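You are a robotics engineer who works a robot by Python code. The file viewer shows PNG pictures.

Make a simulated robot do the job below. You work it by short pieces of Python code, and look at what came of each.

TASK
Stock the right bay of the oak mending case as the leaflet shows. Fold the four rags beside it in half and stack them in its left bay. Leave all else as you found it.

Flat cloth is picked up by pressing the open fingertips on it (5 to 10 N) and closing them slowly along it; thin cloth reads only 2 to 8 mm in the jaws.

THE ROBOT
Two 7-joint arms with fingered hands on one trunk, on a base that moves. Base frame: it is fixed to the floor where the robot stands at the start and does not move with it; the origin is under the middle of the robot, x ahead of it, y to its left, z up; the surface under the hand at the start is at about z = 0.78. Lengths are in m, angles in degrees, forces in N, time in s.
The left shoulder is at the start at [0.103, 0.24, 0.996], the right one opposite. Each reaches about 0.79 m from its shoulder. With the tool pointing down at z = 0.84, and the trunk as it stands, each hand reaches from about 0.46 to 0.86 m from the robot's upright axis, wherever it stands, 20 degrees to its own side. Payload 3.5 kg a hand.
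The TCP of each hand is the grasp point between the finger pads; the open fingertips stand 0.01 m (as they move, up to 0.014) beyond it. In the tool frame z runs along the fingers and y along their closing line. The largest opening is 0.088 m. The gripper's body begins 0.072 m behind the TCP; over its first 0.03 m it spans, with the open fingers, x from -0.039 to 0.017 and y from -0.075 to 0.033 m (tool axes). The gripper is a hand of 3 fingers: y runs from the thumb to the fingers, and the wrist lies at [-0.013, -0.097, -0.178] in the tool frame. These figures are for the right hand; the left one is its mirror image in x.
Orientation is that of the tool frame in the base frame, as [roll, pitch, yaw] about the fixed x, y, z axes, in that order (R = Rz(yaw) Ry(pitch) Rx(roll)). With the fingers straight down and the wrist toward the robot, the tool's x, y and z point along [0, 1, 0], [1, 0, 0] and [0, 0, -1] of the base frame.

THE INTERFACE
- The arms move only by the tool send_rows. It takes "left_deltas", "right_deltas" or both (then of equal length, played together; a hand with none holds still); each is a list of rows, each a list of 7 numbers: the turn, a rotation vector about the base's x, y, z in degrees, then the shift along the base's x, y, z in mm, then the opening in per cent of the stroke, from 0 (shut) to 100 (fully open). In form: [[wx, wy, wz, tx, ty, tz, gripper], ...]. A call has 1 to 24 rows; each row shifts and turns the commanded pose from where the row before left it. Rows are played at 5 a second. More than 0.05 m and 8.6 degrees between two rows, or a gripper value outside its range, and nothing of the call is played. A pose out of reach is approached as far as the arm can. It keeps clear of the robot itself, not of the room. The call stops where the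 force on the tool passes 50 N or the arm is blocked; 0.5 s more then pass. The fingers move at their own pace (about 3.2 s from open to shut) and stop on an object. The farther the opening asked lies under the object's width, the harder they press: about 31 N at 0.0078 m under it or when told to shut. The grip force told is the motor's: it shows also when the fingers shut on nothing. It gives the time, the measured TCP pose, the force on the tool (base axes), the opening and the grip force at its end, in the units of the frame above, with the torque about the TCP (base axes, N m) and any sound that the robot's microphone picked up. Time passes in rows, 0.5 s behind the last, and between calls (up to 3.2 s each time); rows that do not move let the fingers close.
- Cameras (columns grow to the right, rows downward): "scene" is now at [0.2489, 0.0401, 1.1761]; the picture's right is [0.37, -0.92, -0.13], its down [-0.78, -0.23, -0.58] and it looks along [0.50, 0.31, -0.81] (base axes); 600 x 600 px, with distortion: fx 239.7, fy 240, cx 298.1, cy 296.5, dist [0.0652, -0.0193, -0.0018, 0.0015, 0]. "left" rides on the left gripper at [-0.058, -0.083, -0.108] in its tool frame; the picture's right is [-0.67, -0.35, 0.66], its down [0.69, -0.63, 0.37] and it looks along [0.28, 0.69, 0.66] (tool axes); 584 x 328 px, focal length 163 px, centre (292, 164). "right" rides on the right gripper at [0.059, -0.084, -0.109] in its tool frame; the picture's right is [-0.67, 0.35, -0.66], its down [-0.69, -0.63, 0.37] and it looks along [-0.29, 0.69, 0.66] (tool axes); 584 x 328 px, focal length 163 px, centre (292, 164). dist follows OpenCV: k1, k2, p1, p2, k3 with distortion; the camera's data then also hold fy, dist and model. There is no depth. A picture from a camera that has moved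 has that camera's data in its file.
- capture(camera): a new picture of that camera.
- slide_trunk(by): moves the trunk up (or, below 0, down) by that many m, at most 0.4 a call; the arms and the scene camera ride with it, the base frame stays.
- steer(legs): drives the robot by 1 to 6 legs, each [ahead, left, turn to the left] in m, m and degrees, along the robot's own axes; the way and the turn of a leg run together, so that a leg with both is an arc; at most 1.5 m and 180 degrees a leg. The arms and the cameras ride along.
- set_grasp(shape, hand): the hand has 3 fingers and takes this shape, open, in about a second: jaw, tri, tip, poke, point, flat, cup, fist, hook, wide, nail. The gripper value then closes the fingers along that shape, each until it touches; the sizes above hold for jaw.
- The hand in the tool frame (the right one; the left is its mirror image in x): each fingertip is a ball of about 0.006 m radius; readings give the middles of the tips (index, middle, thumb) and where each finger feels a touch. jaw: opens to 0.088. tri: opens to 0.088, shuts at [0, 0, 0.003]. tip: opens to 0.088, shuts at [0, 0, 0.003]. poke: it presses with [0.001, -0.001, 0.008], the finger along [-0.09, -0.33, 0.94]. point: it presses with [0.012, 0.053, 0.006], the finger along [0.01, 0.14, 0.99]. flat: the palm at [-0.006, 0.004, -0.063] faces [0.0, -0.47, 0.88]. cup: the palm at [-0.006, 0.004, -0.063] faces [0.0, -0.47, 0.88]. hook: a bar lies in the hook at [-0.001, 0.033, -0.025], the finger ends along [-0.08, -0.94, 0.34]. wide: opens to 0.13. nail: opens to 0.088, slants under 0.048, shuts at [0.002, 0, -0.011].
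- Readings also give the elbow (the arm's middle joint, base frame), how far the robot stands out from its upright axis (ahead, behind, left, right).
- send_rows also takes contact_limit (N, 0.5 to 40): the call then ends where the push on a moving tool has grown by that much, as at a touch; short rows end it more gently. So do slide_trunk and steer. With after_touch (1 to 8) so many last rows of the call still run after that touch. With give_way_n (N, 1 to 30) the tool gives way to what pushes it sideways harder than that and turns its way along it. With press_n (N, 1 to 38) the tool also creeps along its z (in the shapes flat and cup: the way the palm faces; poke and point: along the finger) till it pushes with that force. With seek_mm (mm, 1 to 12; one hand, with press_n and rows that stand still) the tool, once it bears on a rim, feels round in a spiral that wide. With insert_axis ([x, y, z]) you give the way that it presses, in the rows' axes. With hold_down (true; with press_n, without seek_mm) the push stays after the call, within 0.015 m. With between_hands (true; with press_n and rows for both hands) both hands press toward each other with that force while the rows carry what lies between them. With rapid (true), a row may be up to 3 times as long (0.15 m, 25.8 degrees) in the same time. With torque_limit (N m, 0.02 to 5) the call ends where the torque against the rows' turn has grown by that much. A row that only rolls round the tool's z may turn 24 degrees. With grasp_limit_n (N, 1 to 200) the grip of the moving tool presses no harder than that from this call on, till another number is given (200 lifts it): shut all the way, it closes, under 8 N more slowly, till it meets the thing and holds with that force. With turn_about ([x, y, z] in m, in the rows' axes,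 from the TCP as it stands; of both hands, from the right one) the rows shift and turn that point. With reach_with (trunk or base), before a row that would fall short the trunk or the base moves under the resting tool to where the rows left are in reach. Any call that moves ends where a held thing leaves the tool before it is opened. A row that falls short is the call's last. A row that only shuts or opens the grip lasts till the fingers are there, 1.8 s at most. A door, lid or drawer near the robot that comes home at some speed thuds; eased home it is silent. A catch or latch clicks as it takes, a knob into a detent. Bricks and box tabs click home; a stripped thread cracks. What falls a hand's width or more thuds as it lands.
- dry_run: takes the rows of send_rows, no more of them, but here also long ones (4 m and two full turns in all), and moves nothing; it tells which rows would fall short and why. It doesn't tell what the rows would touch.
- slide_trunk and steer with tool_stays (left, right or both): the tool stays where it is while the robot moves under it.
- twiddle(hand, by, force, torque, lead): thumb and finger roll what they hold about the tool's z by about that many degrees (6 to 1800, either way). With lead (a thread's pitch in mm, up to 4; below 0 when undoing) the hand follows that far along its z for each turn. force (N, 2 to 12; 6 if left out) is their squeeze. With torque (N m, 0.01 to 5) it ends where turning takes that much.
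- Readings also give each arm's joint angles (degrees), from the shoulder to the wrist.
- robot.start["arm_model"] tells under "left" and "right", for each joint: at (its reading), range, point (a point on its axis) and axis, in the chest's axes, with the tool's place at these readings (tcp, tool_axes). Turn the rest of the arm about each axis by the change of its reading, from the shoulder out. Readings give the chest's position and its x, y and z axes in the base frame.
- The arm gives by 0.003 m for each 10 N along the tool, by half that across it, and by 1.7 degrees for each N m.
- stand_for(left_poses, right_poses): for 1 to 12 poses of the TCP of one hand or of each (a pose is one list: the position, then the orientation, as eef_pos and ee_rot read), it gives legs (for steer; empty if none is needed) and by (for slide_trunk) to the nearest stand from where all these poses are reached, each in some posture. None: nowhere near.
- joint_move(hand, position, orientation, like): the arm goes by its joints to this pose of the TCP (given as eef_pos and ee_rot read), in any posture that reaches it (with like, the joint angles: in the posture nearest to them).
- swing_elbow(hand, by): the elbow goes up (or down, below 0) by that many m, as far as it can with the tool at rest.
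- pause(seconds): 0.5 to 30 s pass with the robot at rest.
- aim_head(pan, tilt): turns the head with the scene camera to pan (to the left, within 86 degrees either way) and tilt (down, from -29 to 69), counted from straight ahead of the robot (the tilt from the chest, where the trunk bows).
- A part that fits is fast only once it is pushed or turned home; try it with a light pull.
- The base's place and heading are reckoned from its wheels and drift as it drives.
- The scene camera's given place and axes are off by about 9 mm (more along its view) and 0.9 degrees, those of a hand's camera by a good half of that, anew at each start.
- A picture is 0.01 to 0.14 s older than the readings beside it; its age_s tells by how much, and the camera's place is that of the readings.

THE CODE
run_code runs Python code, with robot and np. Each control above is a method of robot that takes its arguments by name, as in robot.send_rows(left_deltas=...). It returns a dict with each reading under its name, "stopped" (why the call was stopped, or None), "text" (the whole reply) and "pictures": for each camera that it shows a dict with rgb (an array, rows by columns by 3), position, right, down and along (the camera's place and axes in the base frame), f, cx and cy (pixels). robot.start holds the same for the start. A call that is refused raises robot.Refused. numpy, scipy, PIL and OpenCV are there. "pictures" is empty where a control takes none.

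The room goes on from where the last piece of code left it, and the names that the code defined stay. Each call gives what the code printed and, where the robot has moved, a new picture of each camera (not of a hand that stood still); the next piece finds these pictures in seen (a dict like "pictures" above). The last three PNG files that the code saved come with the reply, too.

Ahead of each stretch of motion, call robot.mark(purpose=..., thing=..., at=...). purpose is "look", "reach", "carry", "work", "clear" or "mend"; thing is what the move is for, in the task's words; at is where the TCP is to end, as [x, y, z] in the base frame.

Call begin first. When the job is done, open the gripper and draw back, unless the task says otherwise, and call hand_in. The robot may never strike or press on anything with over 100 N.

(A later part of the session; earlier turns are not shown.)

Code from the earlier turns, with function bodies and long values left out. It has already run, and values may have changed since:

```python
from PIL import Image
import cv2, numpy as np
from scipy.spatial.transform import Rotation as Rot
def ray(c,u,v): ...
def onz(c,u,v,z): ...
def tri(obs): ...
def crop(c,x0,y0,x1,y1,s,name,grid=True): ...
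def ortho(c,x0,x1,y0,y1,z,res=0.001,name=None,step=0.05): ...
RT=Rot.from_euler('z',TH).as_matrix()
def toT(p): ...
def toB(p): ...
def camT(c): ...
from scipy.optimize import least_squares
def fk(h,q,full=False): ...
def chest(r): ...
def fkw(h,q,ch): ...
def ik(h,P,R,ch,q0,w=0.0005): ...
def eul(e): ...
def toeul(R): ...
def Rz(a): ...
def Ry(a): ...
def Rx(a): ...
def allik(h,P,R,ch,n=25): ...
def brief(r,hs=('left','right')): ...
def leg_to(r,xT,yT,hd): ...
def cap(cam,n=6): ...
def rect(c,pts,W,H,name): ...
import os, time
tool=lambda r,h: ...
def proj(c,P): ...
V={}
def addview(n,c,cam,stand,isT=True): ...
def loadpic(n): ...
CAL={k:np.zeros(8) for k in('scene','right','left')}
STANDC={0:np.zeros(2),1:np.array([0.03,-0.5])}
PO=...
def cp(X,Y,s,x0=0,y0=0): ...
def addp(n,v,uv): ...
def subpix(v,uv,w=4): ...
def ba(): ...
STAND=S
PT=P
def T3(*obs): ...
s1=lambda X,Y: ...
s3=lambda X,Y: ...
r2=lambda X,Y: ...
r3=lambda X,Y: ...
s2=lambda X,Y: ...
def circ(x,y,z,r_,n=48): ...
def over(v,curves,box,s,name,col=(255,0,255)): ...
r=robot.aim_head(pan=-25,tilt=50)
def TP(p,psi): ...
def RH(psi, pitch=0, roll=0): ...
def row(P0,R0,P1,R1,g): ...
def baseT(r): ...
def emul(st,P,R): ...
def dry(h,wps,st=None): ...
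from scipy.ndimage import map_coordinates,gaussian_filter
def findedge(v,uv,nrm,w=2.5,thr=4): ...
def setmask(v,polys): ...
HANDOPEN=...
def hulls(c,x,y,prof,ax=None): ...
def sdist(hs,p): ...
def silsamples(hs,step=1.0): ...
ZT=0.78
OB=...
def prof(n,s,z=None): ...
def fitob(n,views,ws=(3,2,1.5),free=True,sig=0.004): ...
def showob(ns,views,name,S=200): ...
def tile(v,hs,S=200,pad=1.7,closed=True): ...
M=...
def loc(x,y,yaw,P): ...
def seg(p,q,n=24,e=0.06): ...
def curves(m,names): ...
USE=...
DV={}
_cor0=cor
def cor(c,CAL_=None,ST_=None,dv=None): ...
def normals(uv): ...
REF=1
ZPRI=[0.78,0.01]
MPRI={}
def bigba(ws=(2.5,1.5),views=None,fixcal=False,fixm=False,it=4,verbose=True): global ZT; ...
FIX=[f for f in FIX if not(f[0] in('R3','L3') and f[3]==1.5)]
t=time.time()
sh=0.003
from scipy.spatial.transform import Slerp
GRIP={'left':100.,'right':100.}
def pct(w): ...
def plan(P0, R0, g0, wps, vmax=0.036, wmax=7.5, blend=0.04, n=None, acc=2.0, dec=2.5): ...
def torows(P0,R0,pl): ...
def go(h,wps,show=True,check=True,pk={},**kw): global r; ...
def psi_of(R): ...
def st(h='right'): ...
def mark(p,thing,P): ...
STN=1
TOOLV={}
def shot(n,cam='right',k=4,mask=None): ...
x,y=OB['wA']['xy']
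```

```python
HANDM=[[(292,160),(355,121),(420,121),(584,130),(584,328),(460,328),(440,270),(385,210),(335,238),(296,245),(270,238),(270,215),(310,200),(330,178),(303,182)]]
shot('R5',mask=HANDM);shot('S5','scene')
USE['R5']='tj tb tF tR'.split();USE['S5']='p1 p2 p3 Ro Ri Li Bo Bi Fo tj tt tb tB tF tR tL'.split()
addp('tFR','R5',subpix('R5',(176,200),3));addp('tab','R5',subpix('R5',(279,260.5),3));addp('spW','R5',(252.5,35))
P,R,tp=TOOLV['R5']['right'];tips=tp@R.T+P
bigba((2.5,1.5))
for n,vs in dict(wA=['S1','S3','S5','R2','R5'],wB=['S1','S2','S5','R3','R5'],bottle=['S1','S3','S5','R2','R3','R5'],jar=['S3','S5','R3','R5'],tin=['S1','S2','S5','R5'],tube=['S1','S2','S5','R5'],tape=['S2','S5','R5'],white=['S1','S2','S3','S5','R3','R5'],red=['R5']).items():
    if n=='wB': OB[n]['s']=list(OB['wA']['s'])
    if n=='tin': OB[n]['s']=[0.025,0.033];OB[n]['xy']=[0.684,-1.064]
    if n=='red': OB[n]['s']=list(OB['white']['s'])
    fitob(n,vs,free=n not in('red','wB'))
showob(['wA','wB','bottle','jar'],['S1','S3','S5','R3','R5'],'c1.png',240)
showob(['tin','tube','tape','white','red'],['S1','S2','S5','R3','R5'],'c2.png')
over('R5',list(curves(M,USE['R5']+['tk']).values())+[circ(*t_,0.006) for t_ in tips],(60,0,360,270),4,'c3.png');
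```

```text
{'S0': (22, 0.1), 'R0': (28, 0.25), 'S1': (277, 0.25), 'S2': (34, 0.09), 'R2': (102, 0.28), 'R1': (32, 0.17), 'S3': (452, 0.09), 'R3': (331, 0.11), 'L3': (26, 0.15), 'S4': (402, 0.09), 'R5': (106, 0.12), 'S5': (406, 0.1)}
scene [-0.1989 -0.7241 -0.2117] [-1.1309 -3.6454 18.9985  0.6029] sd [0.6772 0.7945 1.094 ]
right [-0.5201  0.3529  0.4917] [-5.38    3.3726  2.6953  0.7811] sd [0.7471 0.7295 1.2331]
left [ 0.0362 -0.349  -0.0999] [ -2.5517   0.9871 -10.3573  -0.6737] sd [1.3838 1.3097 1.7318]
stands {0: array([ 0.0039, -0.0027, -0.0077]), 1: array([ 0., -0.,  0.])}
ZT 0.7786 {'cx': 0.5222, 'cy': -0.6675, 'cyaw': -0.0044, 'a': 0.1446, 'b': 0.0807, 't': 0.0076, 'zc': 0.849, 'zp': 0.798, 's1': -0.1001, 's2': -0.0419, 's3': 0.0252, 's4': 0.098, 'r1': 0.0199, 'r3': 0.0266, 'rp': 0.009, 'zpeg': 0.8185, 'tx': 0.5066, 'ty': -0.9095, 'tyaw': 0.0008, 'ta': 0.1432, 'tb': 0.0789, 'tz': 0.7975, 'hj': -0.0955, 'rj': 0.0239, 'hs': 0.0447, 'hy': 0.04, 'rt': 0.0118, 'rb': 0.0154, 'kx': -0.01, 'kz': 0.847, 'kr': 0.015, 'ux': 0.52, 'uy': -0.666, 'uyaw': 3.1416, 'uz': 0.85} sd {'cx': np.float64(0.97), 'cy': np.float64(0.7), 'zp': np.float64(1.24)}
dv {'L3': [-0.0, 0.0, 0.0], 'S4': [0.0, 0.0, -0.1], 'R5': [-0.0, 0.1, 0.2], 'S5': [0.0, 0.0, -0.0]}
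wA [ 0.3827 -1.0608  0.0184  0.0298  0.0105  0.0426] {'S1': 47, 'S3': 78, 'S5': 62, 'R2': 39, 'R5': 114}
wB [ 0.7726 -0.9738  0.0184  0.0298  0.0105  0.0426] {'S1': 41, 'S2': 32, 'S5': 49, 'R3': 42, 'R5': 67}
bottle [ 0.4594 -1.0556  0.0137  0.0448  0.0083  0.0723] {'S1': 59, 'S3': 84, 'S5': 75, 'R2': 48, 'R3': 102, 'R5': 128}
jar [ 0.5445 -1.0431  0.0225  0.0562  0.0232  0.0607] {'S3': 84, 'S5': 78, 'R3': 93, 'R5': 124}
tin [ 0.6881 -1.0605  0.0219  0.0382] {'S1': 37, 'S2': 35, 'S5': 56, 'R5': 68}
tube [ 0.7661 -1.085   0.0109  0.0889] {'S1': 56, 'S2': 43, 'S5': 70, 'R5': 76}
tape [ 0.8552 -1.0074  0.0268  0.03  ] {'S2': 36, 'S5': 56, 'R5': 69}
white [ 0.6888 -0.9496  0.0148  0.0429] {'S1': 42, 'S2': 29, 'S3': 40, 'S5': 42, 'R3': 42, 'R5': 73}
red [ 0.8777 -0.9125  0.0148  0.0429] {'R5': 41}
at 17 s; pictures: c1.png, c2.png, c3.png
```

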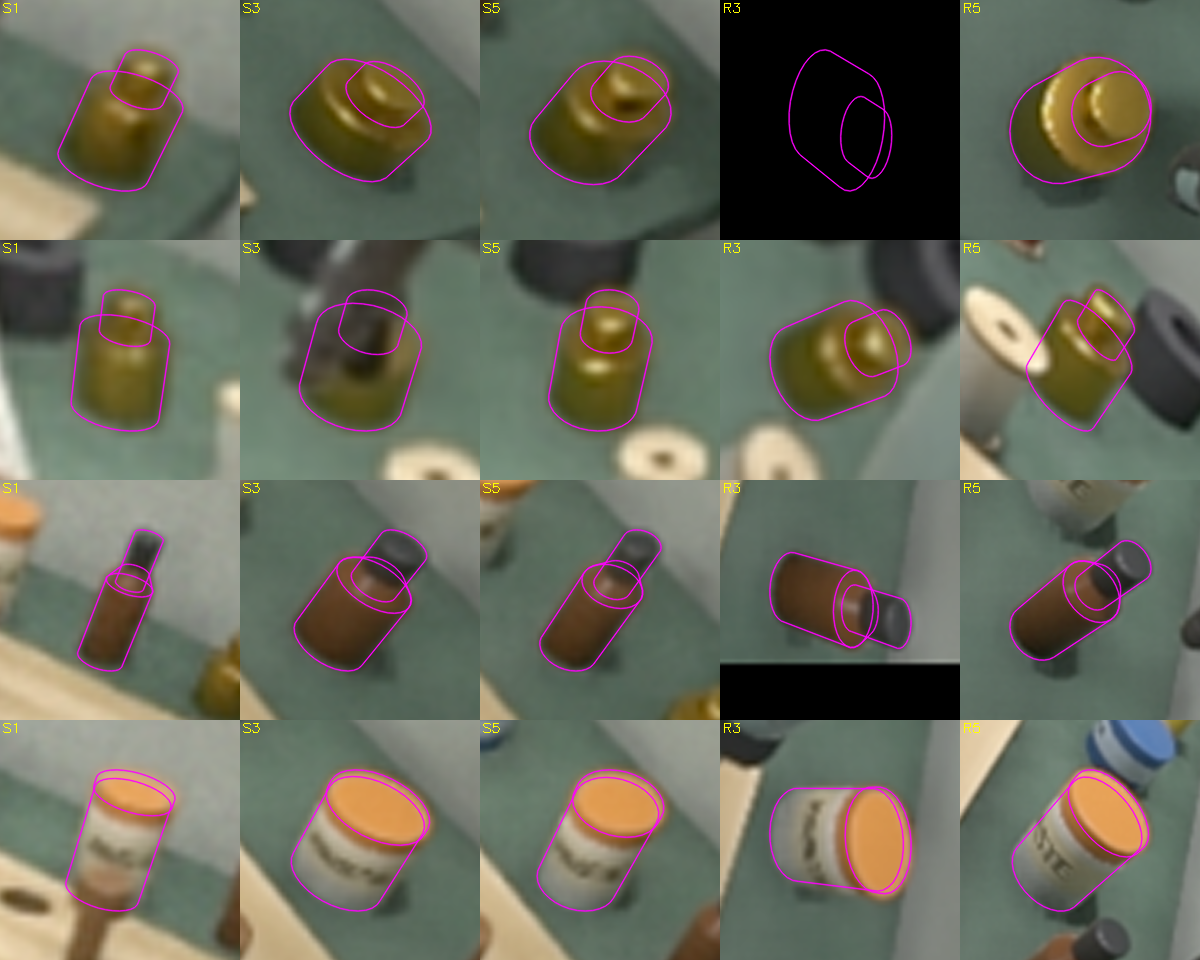

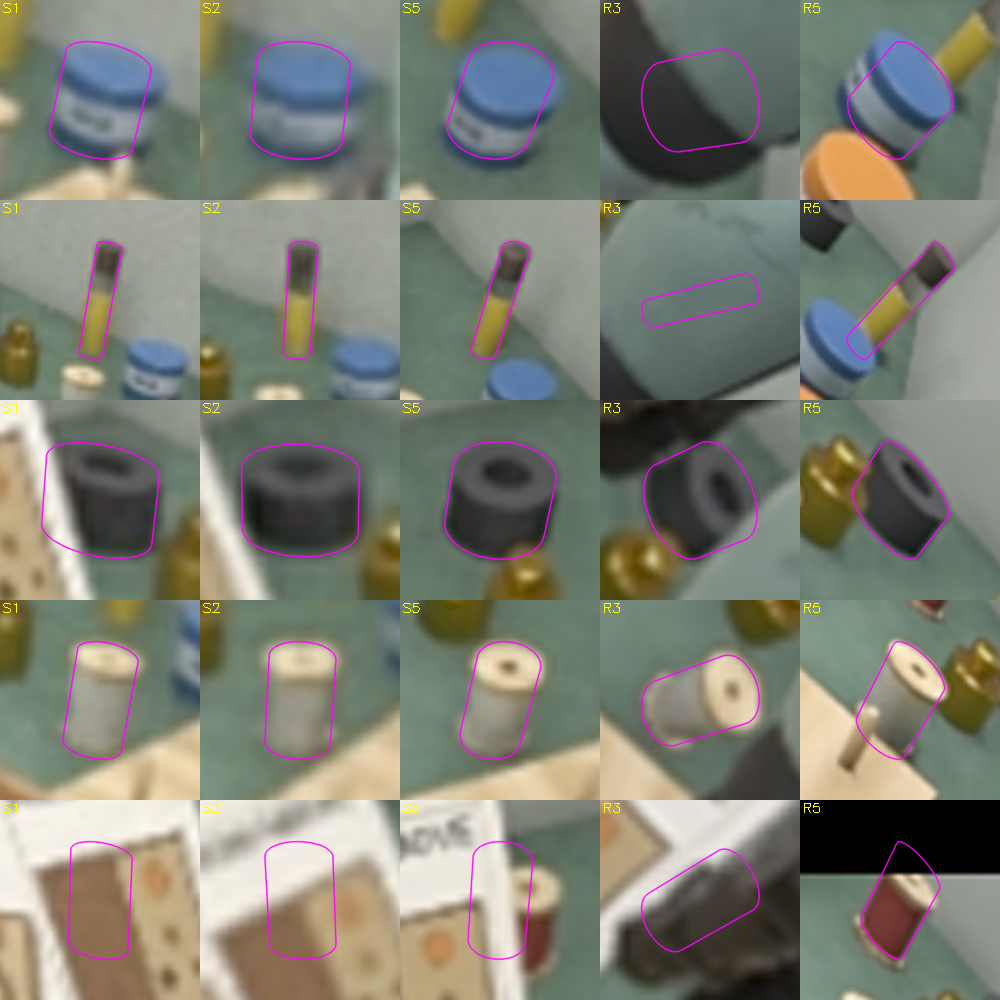

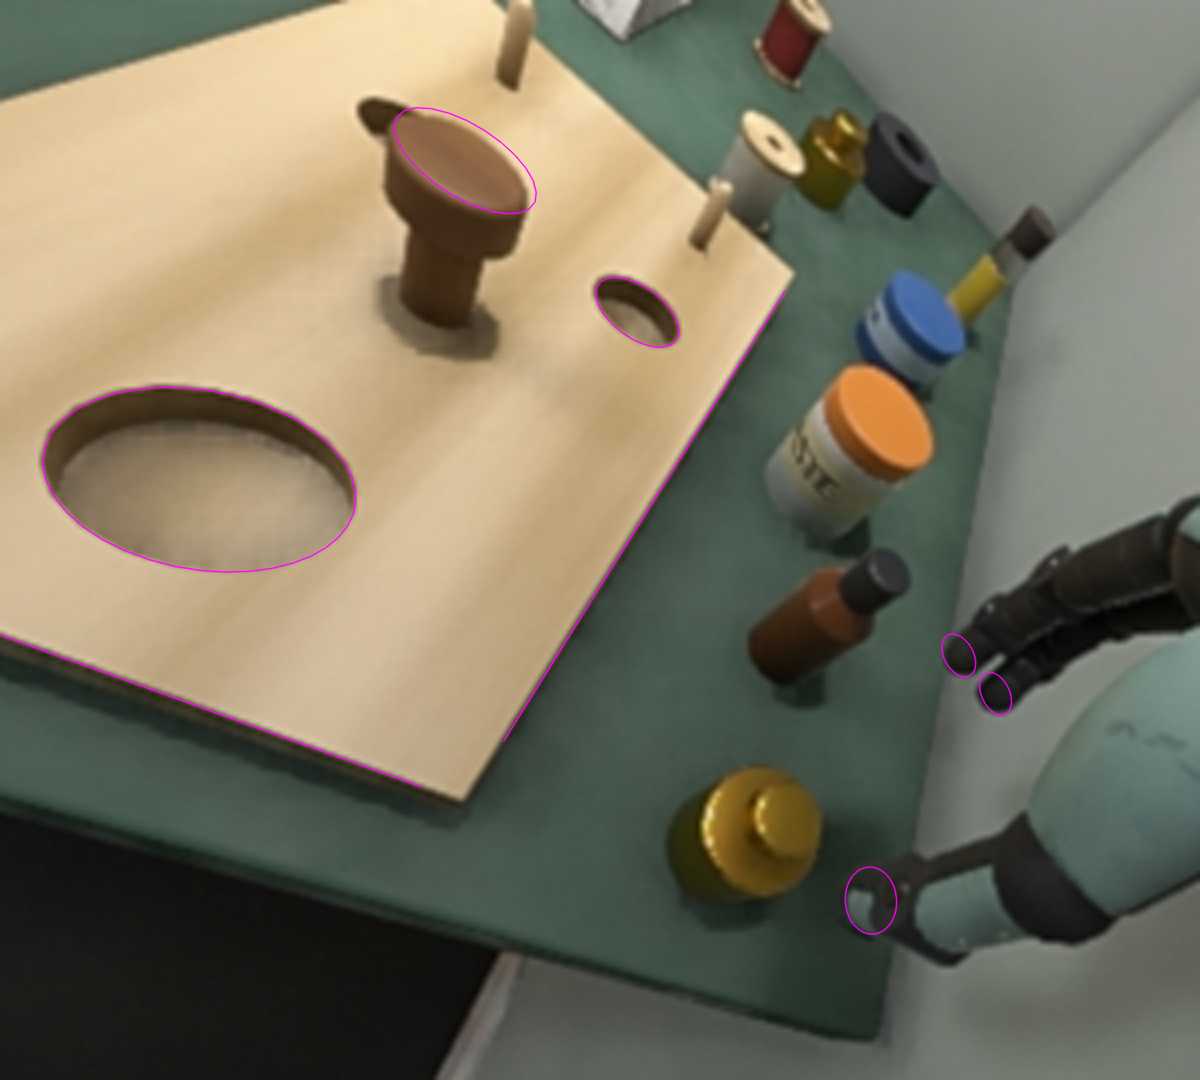

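```python
print(r['right_fingertips'])
def grip(h,g,n=1,show=True,**kw):
    global r
    r=robot.send_rows(**{h+'_deltas':[[0,0,0,0,0,0,float(g)]]*n},**kw);GRIP[h]=float(g)
    if show: st(h);print('   tips',r[h+'_fingertips'])
def tcp_for(xy,z,R,off=(-0.0015,0.0003)):
    p=np.array([xy[0],xy[1],0.])-R@np.array([off[0],off[1],0]);p[2]=z;return p
R=RH(-15);P=tcp_for(OB['wA']['xy'],ZT+0.0255,R)
mark('reach','brass weight',P)
go('right',[(P+[0,0,0.03],R,None),(P,R,None)],pk=dict(vmax=0.022))
grip('right',0,n=1,grasp_limit_n=20)
```

```text
[[0.0055, 0.0348, 0.0042], [-0.009, 0.0339, 0.0035], [0.0002, -0.0335, 0.0026]]
right t 18.7 stop None P [ 0.3823 -1.059   0.8045] psi -14.9 z [-0.    -0.007 -1.   ] F [-0.1 -0.4  1.7] Tq [0.01 0.13 0.14] w 0.0595 gf 0.0 
   q [-3.4, 29.8, 40.8, 108.4, 68.7, -93.9, 17.5] elb [ 0.05  -0.912  0.884] trunk [-0.217, 0.238] base [ 0.0314 -0.5033 -0.4   ]
  >> right joints allow a turn about the tool's z of: [180.0, -250.0]
right t 21.6 stop None P [ 0.383  -1.0588  0.8046] psi -14.9 z [-0.    -0.007 -1.   ] F [-0.5  0.9  2.6] Tq [0.02 0.28 0.04] w 0.0273 gf 18.6 
   q [-3.3, 29.9, 40.7, 108.3, 68.6, -93.8, 17.6] elb [ 0.05  -0.912  0.884] trunk [-0.217, 0.238] base [ 0.0314 -0.5033 -0.4   ]
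  >> right_touch: [[0.0036, 0.0174, 0.0031], [-0.0081, 0.0147, 0.0033], [0.0005, -0.0206, 0.0024]]
  >> right joints allow a turn about the tool's z of: [180.0, -250.0]
   tips [[0.0054, 0.0199, 0.003], [-0.0095, 0.0188, 0.003], [-0.0007, -0.0242, 0.0027]]
at 22 s; pictures: scene, right
```

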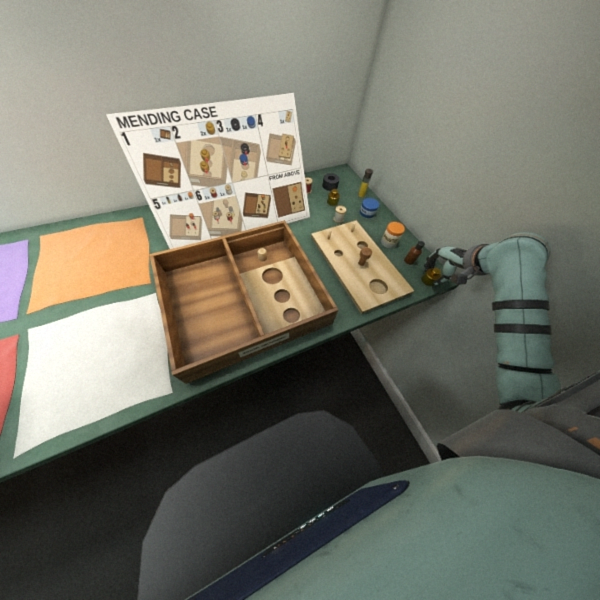

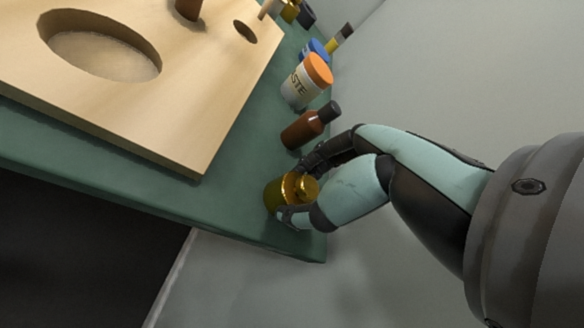

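```python
HANDH=[[(296,165),(310,148),(355,121),(420,121),(584,130),(584,328),(460,328),(440,270),(385,210),(335,238),(296,235),(275,222),(276,205),(305,203),(312,190),(322,178),(296,176)]]
shot('R6',mask=HANDH);USE['R6']='tj tb tF tR'.split();addp('tFR','R6',subpix('R6',(201.5,176.5),3))
def cpt(k): return loc(M['cx'],M['cy'],M['cyaw'],[[M[k],0,0]])[0,:2]
P0,R0=tool(r,'right');R=RH(75);P=tcp_for(cpt('s1'),0.88,R)
mark('carry','brass weight',[P[0],P[1],0.813])
go('right',[(P0+[0,0,0.05],R0,None),(P0+[0.01,0.03,0.11],RH(-5),None),(P+[0,-0.06,0.035],RH(65),None),(P,R,None)]);
```

```text
right t 25.5 stop None P [ 0.4215 -0.6658  0.8788] psi 74.8 z [-0.002  0.004 -1.   ] F [ 0.7 -0.7 -1.9] Tq [-0.05  0.09  0.14] w 0.0257 gf 19.8 
   q [25.2, 35.3, -9.4, 125.0, 106.1, -114.9, 10.9] elb [ 0.208 -0.905  0.905] trunk [-0.217, 0.238] base [ 0.0314 -0.5033 -0.4   ]
  >> right_touch: [[0.0037, 0.0172, 0.0036], [-0.0076, 0.0169, 0.0039], [0.0001, -0.0206, 0.0026]]
  >> right joints allow a turn about the tool's z of: [110.0, -250.0]
at 25 s; pictures: scene, right
```

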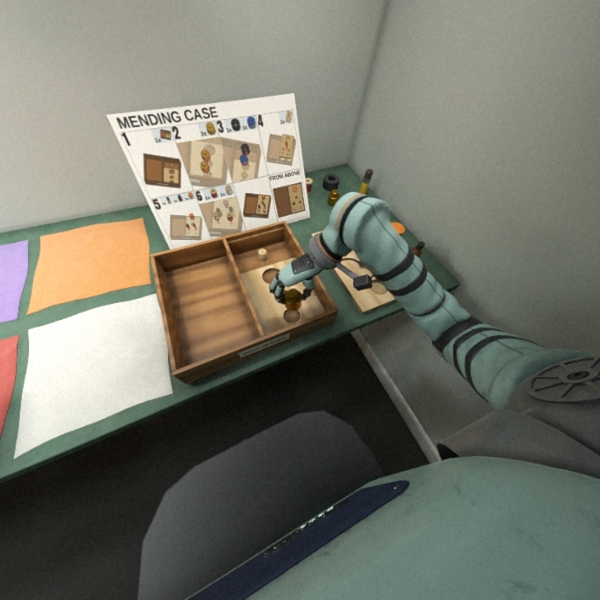

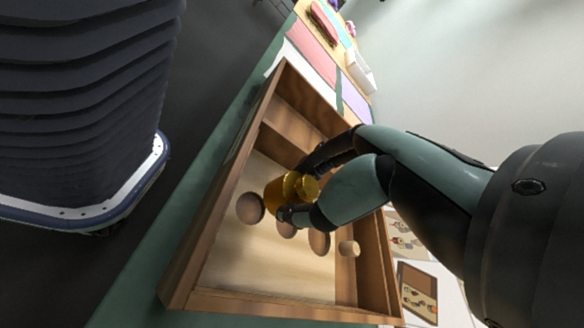

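```python
WM=[[(260,185),(292,167),(322,178),(322,205),(285,222),(262,208)]]
shot('R7',mask=HANDH+WM);shot('S7','scene')
USE['R7']='p1 p2 p3 Ri Fo Fi Ro Bi'.split()
addp('cFR','R7',(165,308));addp('cFL','R7',(283.5,56.5))
del PO['cFR']['R7'],PO['cFL']['R7']
over('R7',list(curves(M,USE['R7']+['peg']).values()),(150,100,420,328),4,'c1.png')
bigba((3,2,1.5))
def fitheld(n,vh,vs=(),h='right',x0=None,tilt=0.03,ws=(3,2,1.5),name='c2.png',masks=None,zs=0.003,pf=None):
    P,R,_=TOOLV[vh][h];pf=pf or prof(n,OB[n]['s'],0.0);x=np.array(x0,float);xi=x.copy();views=[vh]+list(vs);cs={v:cor(v) for v in views}
    def H(x,v):
        Q=R@Rot.from_rotvec([x[3],x[4],0]).as_matrix()@np.diag([1,-1,-1.]);zg=xi[2]
        o=P+R@np.array([x[0],x[1],x[2]-zg])
        return hulls(cs[v],0,0,pf,ax=lambda A:(A-[0,0,zg])@Q.T+o)
    old={v:V[v].get('mask') for v in views}
    for v in views:
        if masks and v in masks: setmask(v,masks[v])
    for w in ws:
        E={}
        for v in views:
            u,nn=silsamples(H(x,v));p,ok=findedge(v,u,nn,w);E[v]=p[ok]
        f=lambda x:np.concatenate([sdist(H(x,v),E[v])/0.4 for v in views]+[(x[:2]-xi[:2])/0.003,[(x[2]-xi[2])/zs],x[3:]/tilt])
        x=least_squares(f,x,loss='cauchy',x_scale=1e-3).x
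    for v in views: V[v]['mask']=old[v]
    Q=Rot.from_rotvec([x[3],x[4],0]).as_matrix();b=np.array([x[0],x[1],x[2]-xi[2]])+Q@[0,0,xi[2]]
    print('held: at grip',x[:3]*1000,'tilt',np.degrees(x[3:]),'bottom',b*1000,{v:len(E[v]) for v in views})
    Image.fromarray(np.hstack([tile(v,H(x,v),500) for v in views])).save(name)
    return b,Q
b,Q=fitheld('wA','R7',['S7'],x0=[-0.001,-0.001,0.026,0,0],masks={'R7':HANDH},zs=0.001)
over('R7',list(curves(M,USE['R7']+['peg']).values()),(150,100,420,328),4,'c3.png');
print(r['right_fingertips'])
```

```text
{'S0': (22, 0.12), 'R0': (28, 0.21), 'S1': (278, 0.26), 'S2': (34, 0.09), 'R2': (102, 0.28), 'R1': (32, 0.16), 'S3': (452, 0.1), 'R3': (331, 0.11), 'L3': (26, 0.15), 'S4': (401, 0.09), 'R5': (106, 0.1), 'S5': (406, 0.1), 'R6': (97, 0.14), 'R7': (163, 0.15)}
scene [-0.2246 -0.7553 -0.2066] [-1.5597 -3.338  18.1977  0.5667] sd [0.5466 0.7209 0.9194]
right [-0.5286  0.2591  0.487 ] [-5.947   3.0945  1.2873  1.5714] sd [0.6285 0.5011 0.7701]
left [-0.0159 -0.3639 -0.0776] [ -2.4449   0.9526 -11.3408  -0.7379] sd [1.3861 1.3297 1.5812]
stands {0: array([ 0.0037, -0.0042, -0.0077]), 1: array([ 0., -0., -0.])}
ZT 0.7798 {'cx': 0.5209, 'cy': -0.6662, 'cyaw': -0.0042, 'a': 0.1443, 'b': 0.0805, 't': 0.0076, 'zc': 0.8504, 'zp': 0.7991, 's1': -0.0999, 's2': -0.0418, 's3': 0.0252, 's4': 0.098, 'r1': 0.0198, 'r3': 0.0265, 'rp': 0.009, 'zpeg': 0.8185, 'tx': 0.5056, 'ty': -0.908, 'tyaw': 0.0009, 'ta': 0.143, 'tb': 0.0788, 'tz': 0.7981, 'hj': -0.0954, 'rj': 0.024, 'hs': 0.0447, 'hy': 0.04, 'rt': 0.0118, 'rb': 0.0154, 'kx': -0.01, 'kz': 0.847, 'kr': 0.015, 'ux': 0.52, 'uy': -0.666, 'uyaw': 3.1416, 'uz': 0.85} sd {'cx': np.float64(0.54), 'cy': np.float64(0.43), 'zp': np.float64(1.05)}
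dv {'R5': [-0.0, 0.1, 0.2], 'S5': [-0.0, 0.0, -0.0], 'R6': [0.0, 0.0, 0.2], 'R7': [-0.1, -0.2, -0.4]}
held: at grip [-1.393   0.2364 25.2733] tilt [1.9666 0.7374] bottom [-1.0585 -0.6558 25.2558] {'R7': 74, 'S7': 67}
[[0.0041, 0.0201, 0.0037], [-0.0097, 0.019, 0.0047], [0.0004, -0.0236, 0.002]]
at 25 s; pictures: c1.png, c2.png, c3.png
```

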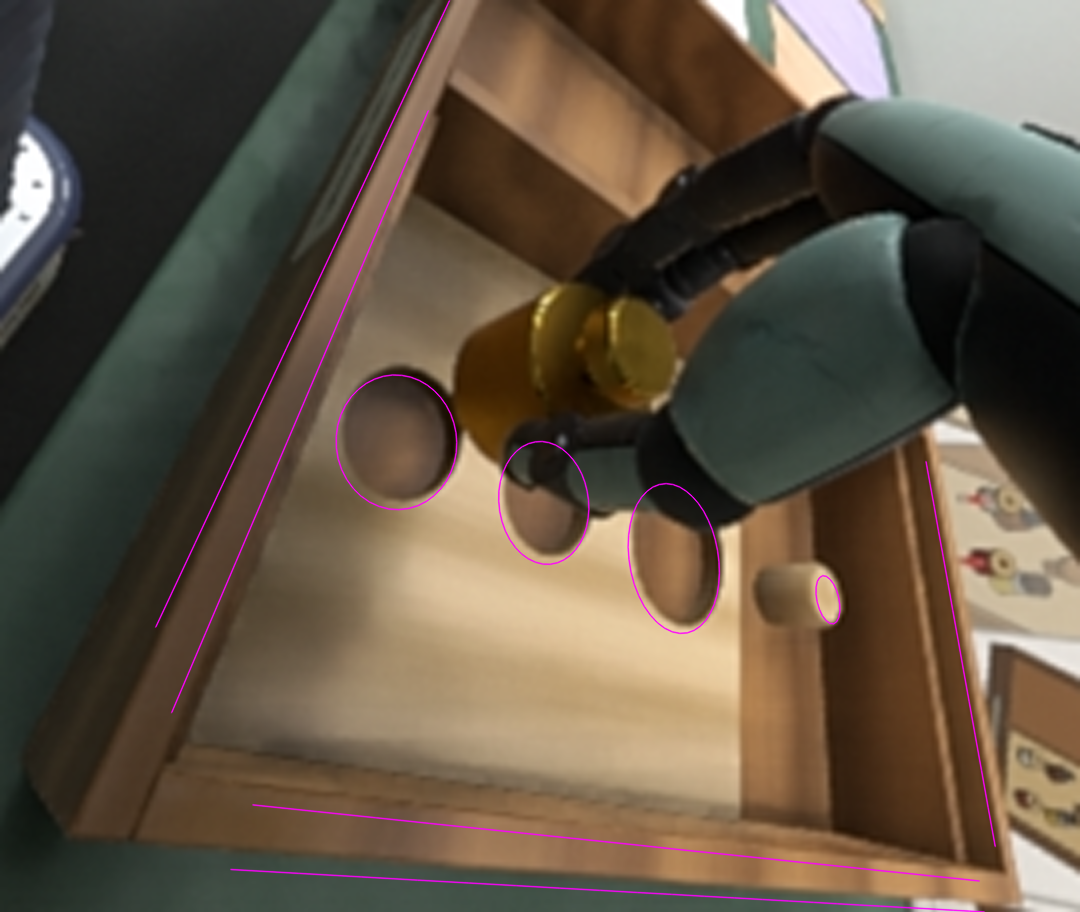

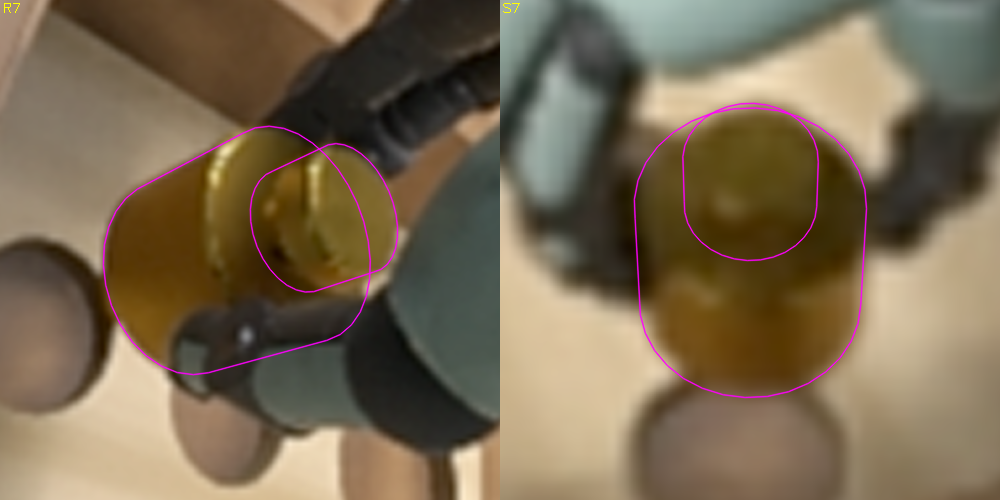

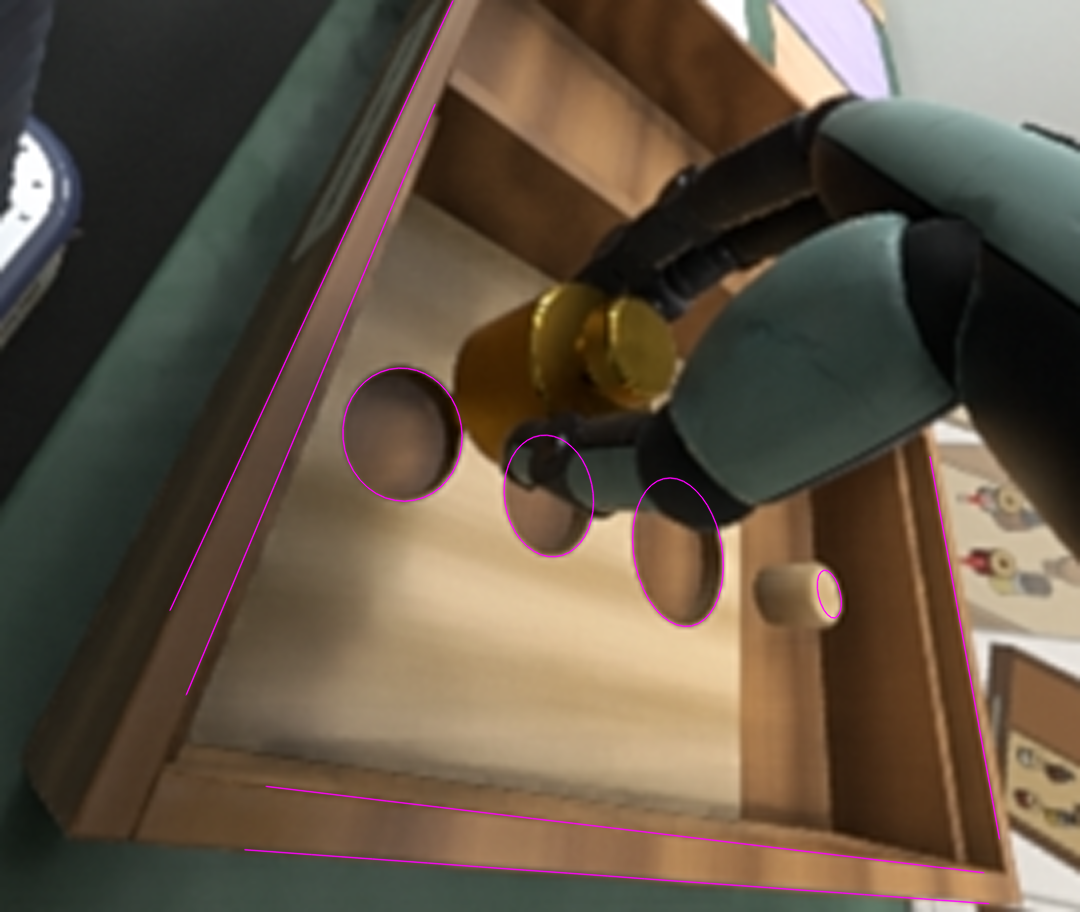

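```python
def upright(psi,Q): return RH(psi)@Q.T
def put_pose(xy,z,R,b): return np.array([xy[0],xy[1],z])-R@b
R=upright(75,Rot.from_rotvec(Rot.from_matrix(Q).as_rotvec()*0.7).as_matrix())
P=put_pose(cpt('s1'),M['zp']+0.005,R,b)
go('right',[(P+[0,0,0.02],R,None),(P,R,None)],pk=dict(vmax=0.02))
print(P)
P=put_pose(cpt('s1'),0.7855,R,b)
go('right',[(P,R,None)],pk=dict(vmax=0.005),contact_limit=6)
Pn,Rn=tool(r,'right');print('bottom',Pn+Rn@b,cpt('s1'))
```

```text
right t 27.6 stop None P [ 0.4194 -0.6663  0.8304] psi 74.8 z [ 0.01   0.015 -1.   ] F [ 0.5 -0.4 -1.7] Tq [-0.06  0.09  0.01] w 0.0257 gf 20.4 
   q [18.5, 29.1, -8.5, 121.8, 98.0, -112.5, 0.1] elb [ 0.174 -0.882  0.878] trunk [-0.217, 0.238] base [ 0.0314 -0.5033 -0.4   ]
  >> right_touch: [[0.0037, 0.0161, 0.0051], [-0.0083, 0.0164, 0.0045], [-0.0001, -0.0197, 0.0026]]
  >> right joints allow a turn about the tool's z of: [100.0, -240.0]
[ 0.4197 -0.6654  0.8294]
right t 29.6 stop stopped in row 6 (right hand): the force on the tool changed by as much as was asked; the commanded pose now lies on the row's line, as far along as the tool got P [ 0.4197 -0.6653  0.8132] psi 75.4 z [ 0.019  0.017 -1.   ] F [0.9 0.1 0.2] Tq [-0.02  0.07  0.04] w 0.0254 gf 19.5 
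   q [16.5, 26.2, -7.9, 120.0, 95.2, -112.0, -4.5] elb [ 0.163 -0.869  0.869] trunk [-0.217, 0.237] base [ 0.0314 -0.5033 -0.4   ]
  >> right_touch: [[0.0051, 0.0166, 0.004], [-0.0079, 0.0159, 0.0029], [-0.0003, -0.0201, 0.0023]]
  >> right joints allow a turn about the tool's z of: [90.0, -240.0]
  >> stopped in row 6 (right hand): the force on the tool changed by as much as was asked; the commanded pose now lies on the row's line, as far along as the tool got
bottom [ 0.4211 -0.6658  0.788 ] [ 0.421  -0.6658]
at 30 s; pictures: scene, right
```

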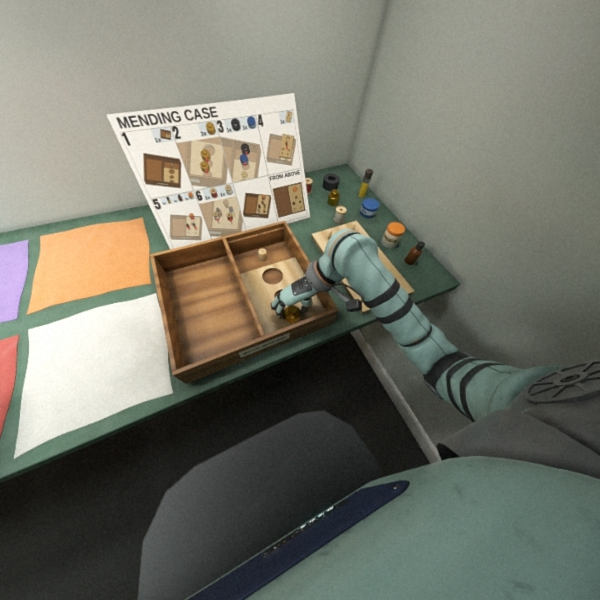

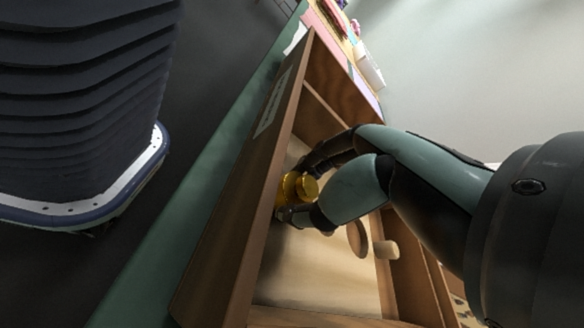

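```python
P0,R0=tool(r,'right')
mark('clear','brass weight',P0+[0,0,0.12])
grip('right',pct(0.056),show=False)
go('right',[(P0+[0,0,0.05],R0,pct(0.058)),([0.47,-0.74,0.95],RH(45),pct(0.058))])
L=leg_to(r,0.105,-0.51,27);print(L)
mark('reach','second brass weight',[0.772,-0.974,0.805])
r=robot.steer(legs=[L]);brief(r);print(baseT(r))
```

```text
right t 33.0 stop None P [ 0.4704 -0.7399  0.9496] psi 44.7 z [ 0.005  0.005 -1.   ] F [ 0.6 -0.1  0.6] Tq [-0.08  0.16  0.03] w 0.0564 gf 0.1 
   q [29.3, 46.0, 0.6, 125.5, 103.7, -113.9, 35.3] elb [ 0.222 -0.949  0.952] trunk [-0.217, 0.237] base [ 0.0314 -0.5033 -0.4   ]
  >> right joints allow a turn about the tool's z of: [80.0, -90.0]
[0.07326069721962825, -0.009622514309438014, 5.399999999999999]
t 34.6 stopped None base [0.2927, -0.4366, 26.9] out [0.49, 0.26, 0.61, 0.52] trunk [-0.218, 0.237]
left [0.4865, 0.0911, 1.0167] [-179.9, 0.0, 116.9] F [-0.5, 0.5, 0.5] T [-0.09, -0.11, -0.02] w 0.0877 gf 0.0 q [-15.3, 95.9, 32.4, 128.0, 98.3, -75.4, 62.8] elb [0.106, 0.077, 1.176]
right [0.7876, -0.4412, 0.9499] [179.6, 0.1, 162.1] F [0.5, -0.5, 1.1] T [-0.02, 0.06, 0.03] w 0.0564 gf 0.1 q [29.3, 46.1, 0.6, 125.6, 103.8, -114.0, 35.3] elb [0.663, -0.742, 0.953]
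[ 0.1078 -0.5145  4.9   ]
at 35 s; pictures: scene, right, left
```

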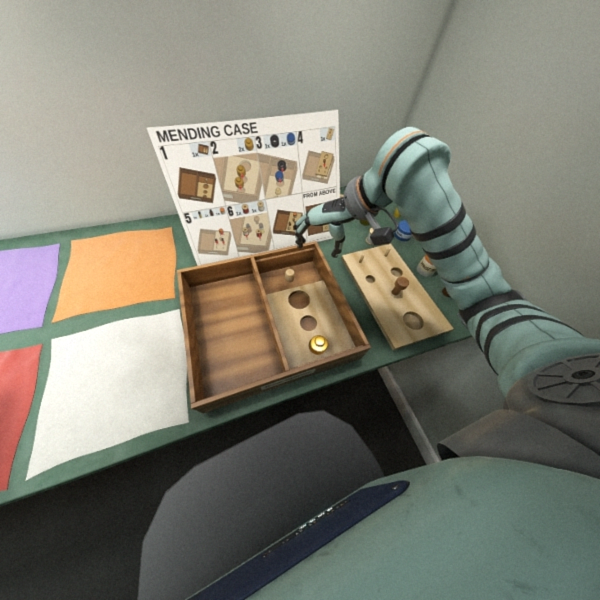

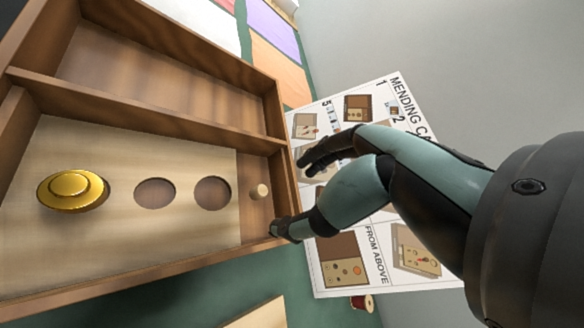

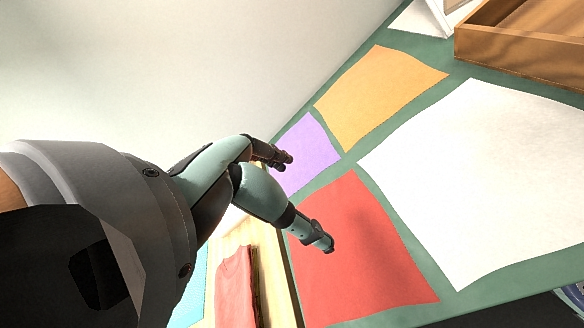

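```python
def toolraw(r,h): return toT(r[h+'_eef_pos']),RT.T@eul(r[h+'_ee_rot'])
def SZ(s=None): return Rz(np.degrees(STAND[STN if s is None else s][2]))
def toW(P,s=None):
    s=STN if s is None else s;o=np.r_[STANDC[s],0];return SZ(s)@(np.array(P)-o)+o+[STAND[s][0],STAND[s][1],0]
def fromW(P):
    o=np.r_[STANDC[STN],0];return SZ().T@(np.array(P)-o-[STAND[STN][0],STAND[STN][1],0])+o
def tool(r,h):
    P,R=toolraw(r,h);return toW(P),SZ()@R
def row(P0,R0,P1,R1,g):
    Z=SZ().T
    return list(map(float,toB(Z@Rot.from_matrix(R1@R0.T).as_rotvec(degrees=True))))+list(map(float,toB(Z@(np.array(P1)-P0))*1000))+[float(g)]
def mark(p,thing,P): robot.mark(purpose=p,thing=thing,at=[float(v) for v in toB(fromW(P))])
RAWV={}
def shot(n,cam='right',k=4,mask=None):
    c=addview(n,cap(cam,k),cam,STN);RAWV[n]=(STN,{h:toolraw(r,h)+(np.array(r[h+'_fingertips']),) for h in('left','right')})
    if mask: setmask(n,mask)
    sync();return c
def sync():
    for n,(s,d) in RAWV.items(): TOOLV[n]={h:(toW(P,s),SZ(s)@R,t) for h,(P,R,t) in d.items()}
def newstand():
    global STN
    k=max(STAND)+1;b_=baseT(r);o=np.r_[b_[:2],0];w=toW(o);STAND[k]=np.array([w[0]-o[0],w[1]-o[1],STAND[STN][2]]);STANDC[k]=b_[:2].copy();STN=k
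newstand()
shot('R8',mask=HANDM);shot('S8','scene',mask=[[(292,245),(300,205),(380,125),(450,130),(600,350),(520,400),(400,235),(372,246),(345,232),(343,256),(330,256),(328,225)]])
USE['R8']='p2 p3 Ro Li Bo Bi Fi tB tL'.split();USE['S8']='p2 p3 Ro Ri Li Bo Fo tj tt tb tF tR tL'.split()
over('R8',list(curves(M,USE['R8']+['peg']).values()),(0,40,400,328),3,'c1.png')
bigba((4,2.5,1.5));sync()
over('R8',list(curves(M,USE['R8']+['peg']).values()),(0,40,400,328),3,'c2.png');
crop(V['R8'],235,165,285,215,16,'c3.png')
```

```text
{'S0': (22, 0.11), 'R0': (28, 0.18), 'S1': (281, 0.27), 'S2': (34, 0.1), 'R2': (102, 0.26), 'R1': (32, 0.18), 'S3': (460, 0.1), 'R3': (316, 0.11), 'L3': (26, 0.15), 'S4': (408, 0.1), 'R5': (106, 0.1), 'S5': (414, 0.11), 'R6': (98, 0.15), 'R7': (163, 0.14), 'R8': (148, 0.09), 'S8': (341, 0.09)}
scene [-0.2537 -0.7831 -0.1867] [-1.3051 -3.578  18.2843  0.4449] sd [0.5323 0.7006 0.9143]
right [-0.4996  0.2665  0.5231] [-6.1938  3.4068  1.5438  1.5364] sd [0.6212 0.4873 0.7575]
left [-0.0064 -0.3798 -0.0799] [ -2.4223   0.972  -11.2477  -0.7355] sd [1.3888 1.3272 1.572 ]
stands {0: array([ 0.0037, -0.0042, -0.0076]), 1: array([ 0., -0., -0.]), 2: array([0.0008, 0.0001, 0.0006])}
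ZT 0.7798 {'cx': 0.5206, 'cy': -0.6661, 'cyaw': -0.0039, 'a': 0.144, 'b': 0.0805, 't': 0.0075, 'zc': 0.8505, 'zp': 0.7991, 's1': -0.0996, 's2': -0.0414, 's3': 0.0255, 's4': 0.098, 'r1': 0.0198, 'r3': 0.0265, 'rp': 0.009, 'zpeg': 0.8185, 'tx': 0.5057, 'ty': -0.9081, 'tyaw': 0.0004, 'ta': 0.1431, 'tb': 0.0787, 'tz': 0.7978, 'hj': -0.0955, 'rj': 0.024, 'hs': 0.0448, 'hy': 0.04, 'rt': 0.0119, 'rb': 0.0154, 'kx': -0.01, 'kz': 0.847, 'kr': 0.015, 'ux': 0.52, 'uy': -0.666, 'uyaw': 3.1416, 'uz': 0.85} sd {'cx': np.float64(0.51), 'cy': np.float64(0.42), 'zp': np.float64(1.04)}
dv {'R6': [0.1, 0.1, 0.2], 'R7': [-0.1, -0.2, -0.3], 'R8': [0.0, -0.0, -0.8], 'S8': [-0.0, 0.0, -0.1]}
at 35 s; pictures: c1.png, c2.png, c3.png
```

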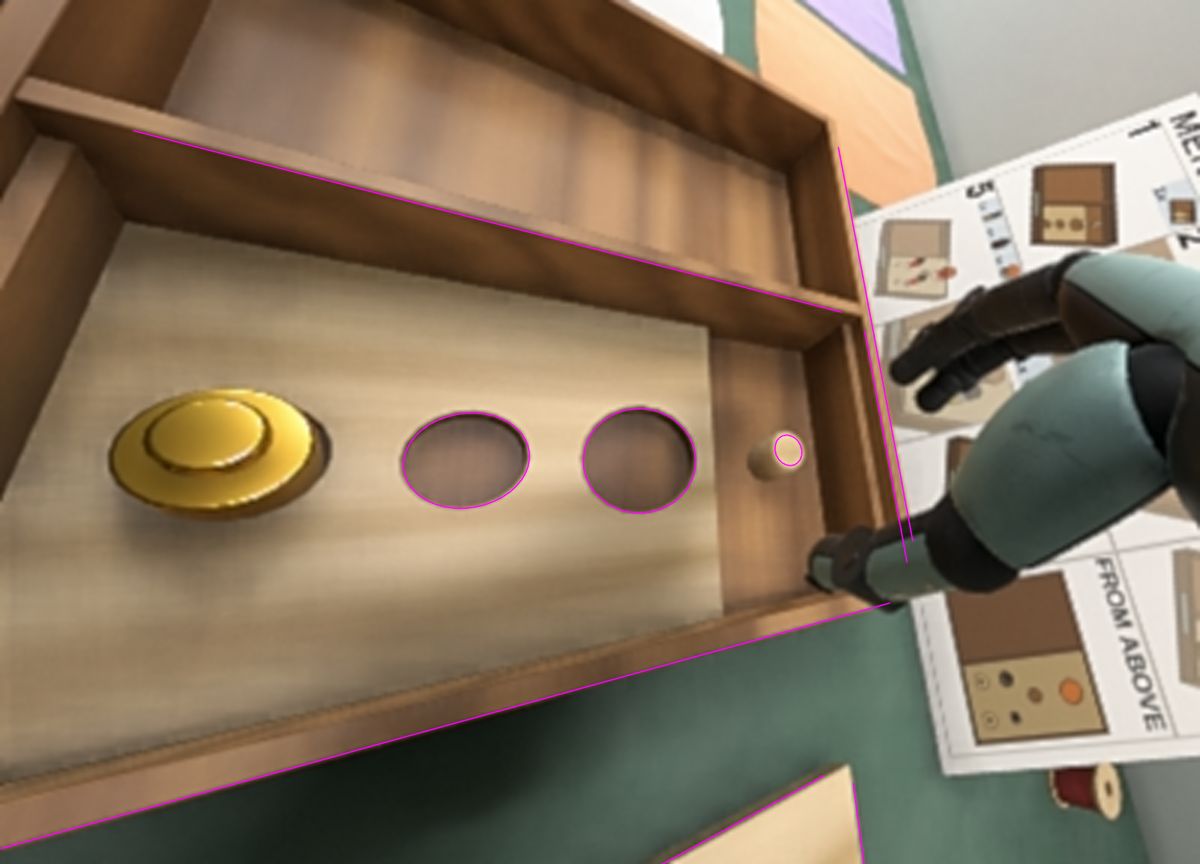

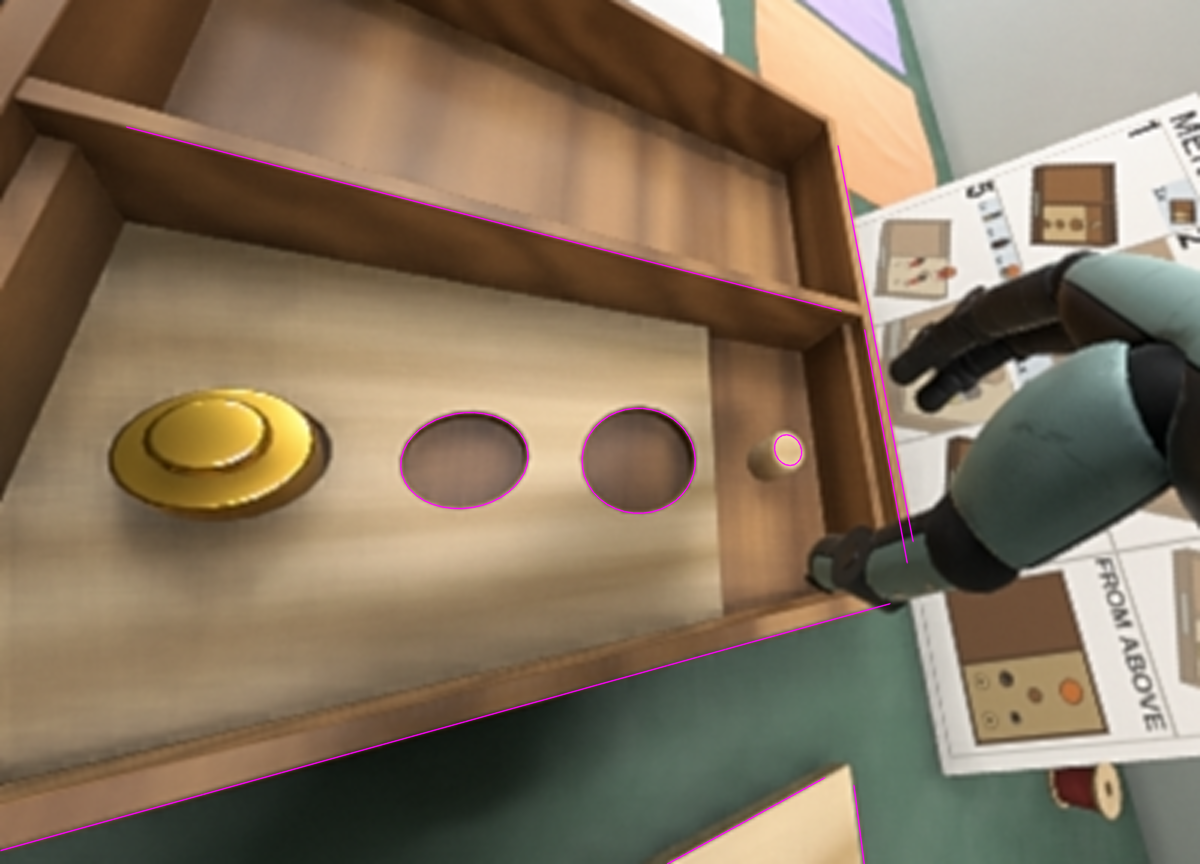

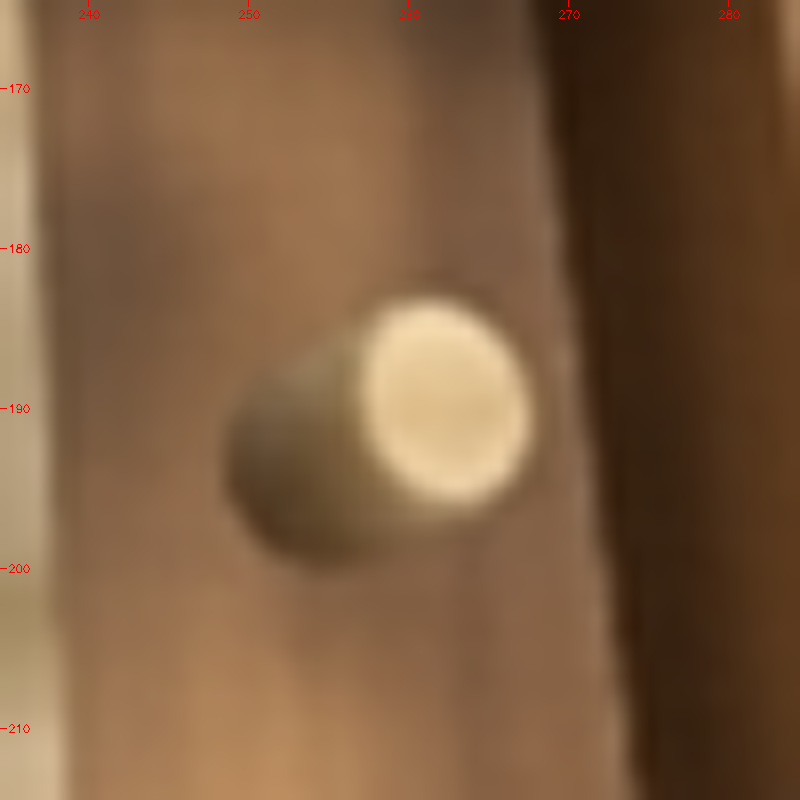

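```python
M['rp']=0.0105
for v in('R8','R3','S8','S3','S5'): USE[v].append('peg')
x,y=OB['wB']['xy'];R=RH(-10);P=tcp_for((x,y),0.875,R)
mark('reach','second brass weight',[P[0],P[1],0.805])
go('right',[([0.69,-0.93,0.95],RH(5),None),(P+[-0.005,0,0.035],R,None),(P,R,None)])
shot('R9',mask=HANDM)
for n in('wB','tape','red'):
    if n=='red': OB[n]['xy']=[0.853,-0.916]
showob(['wB','tape','red','white'],['R5','R9'],'c1.png',250)
```

```text
right t 37.8 stop None P [ 0.772  -0.973   0.8742] psi -10.0 z [-0.    -0.002 -1.   ] F [-0.2 -0.2  1.8] Tq [-0.09  0.06  0.01] w 0.0564 gf 0.0 
   q [44.3, 45.5, 7.5, 62.0, 57.5, -83.3, 26.5] elb [ 0.396 -0.916  0.992] trunk [-0.218, 0.237] base [ 0.1076 -0.5145  4.9   ]
  >> right joints allow a turn about the tool's z of: [80.0, -40.0]
at 38 s; pictures: scene, right, c1.png
```

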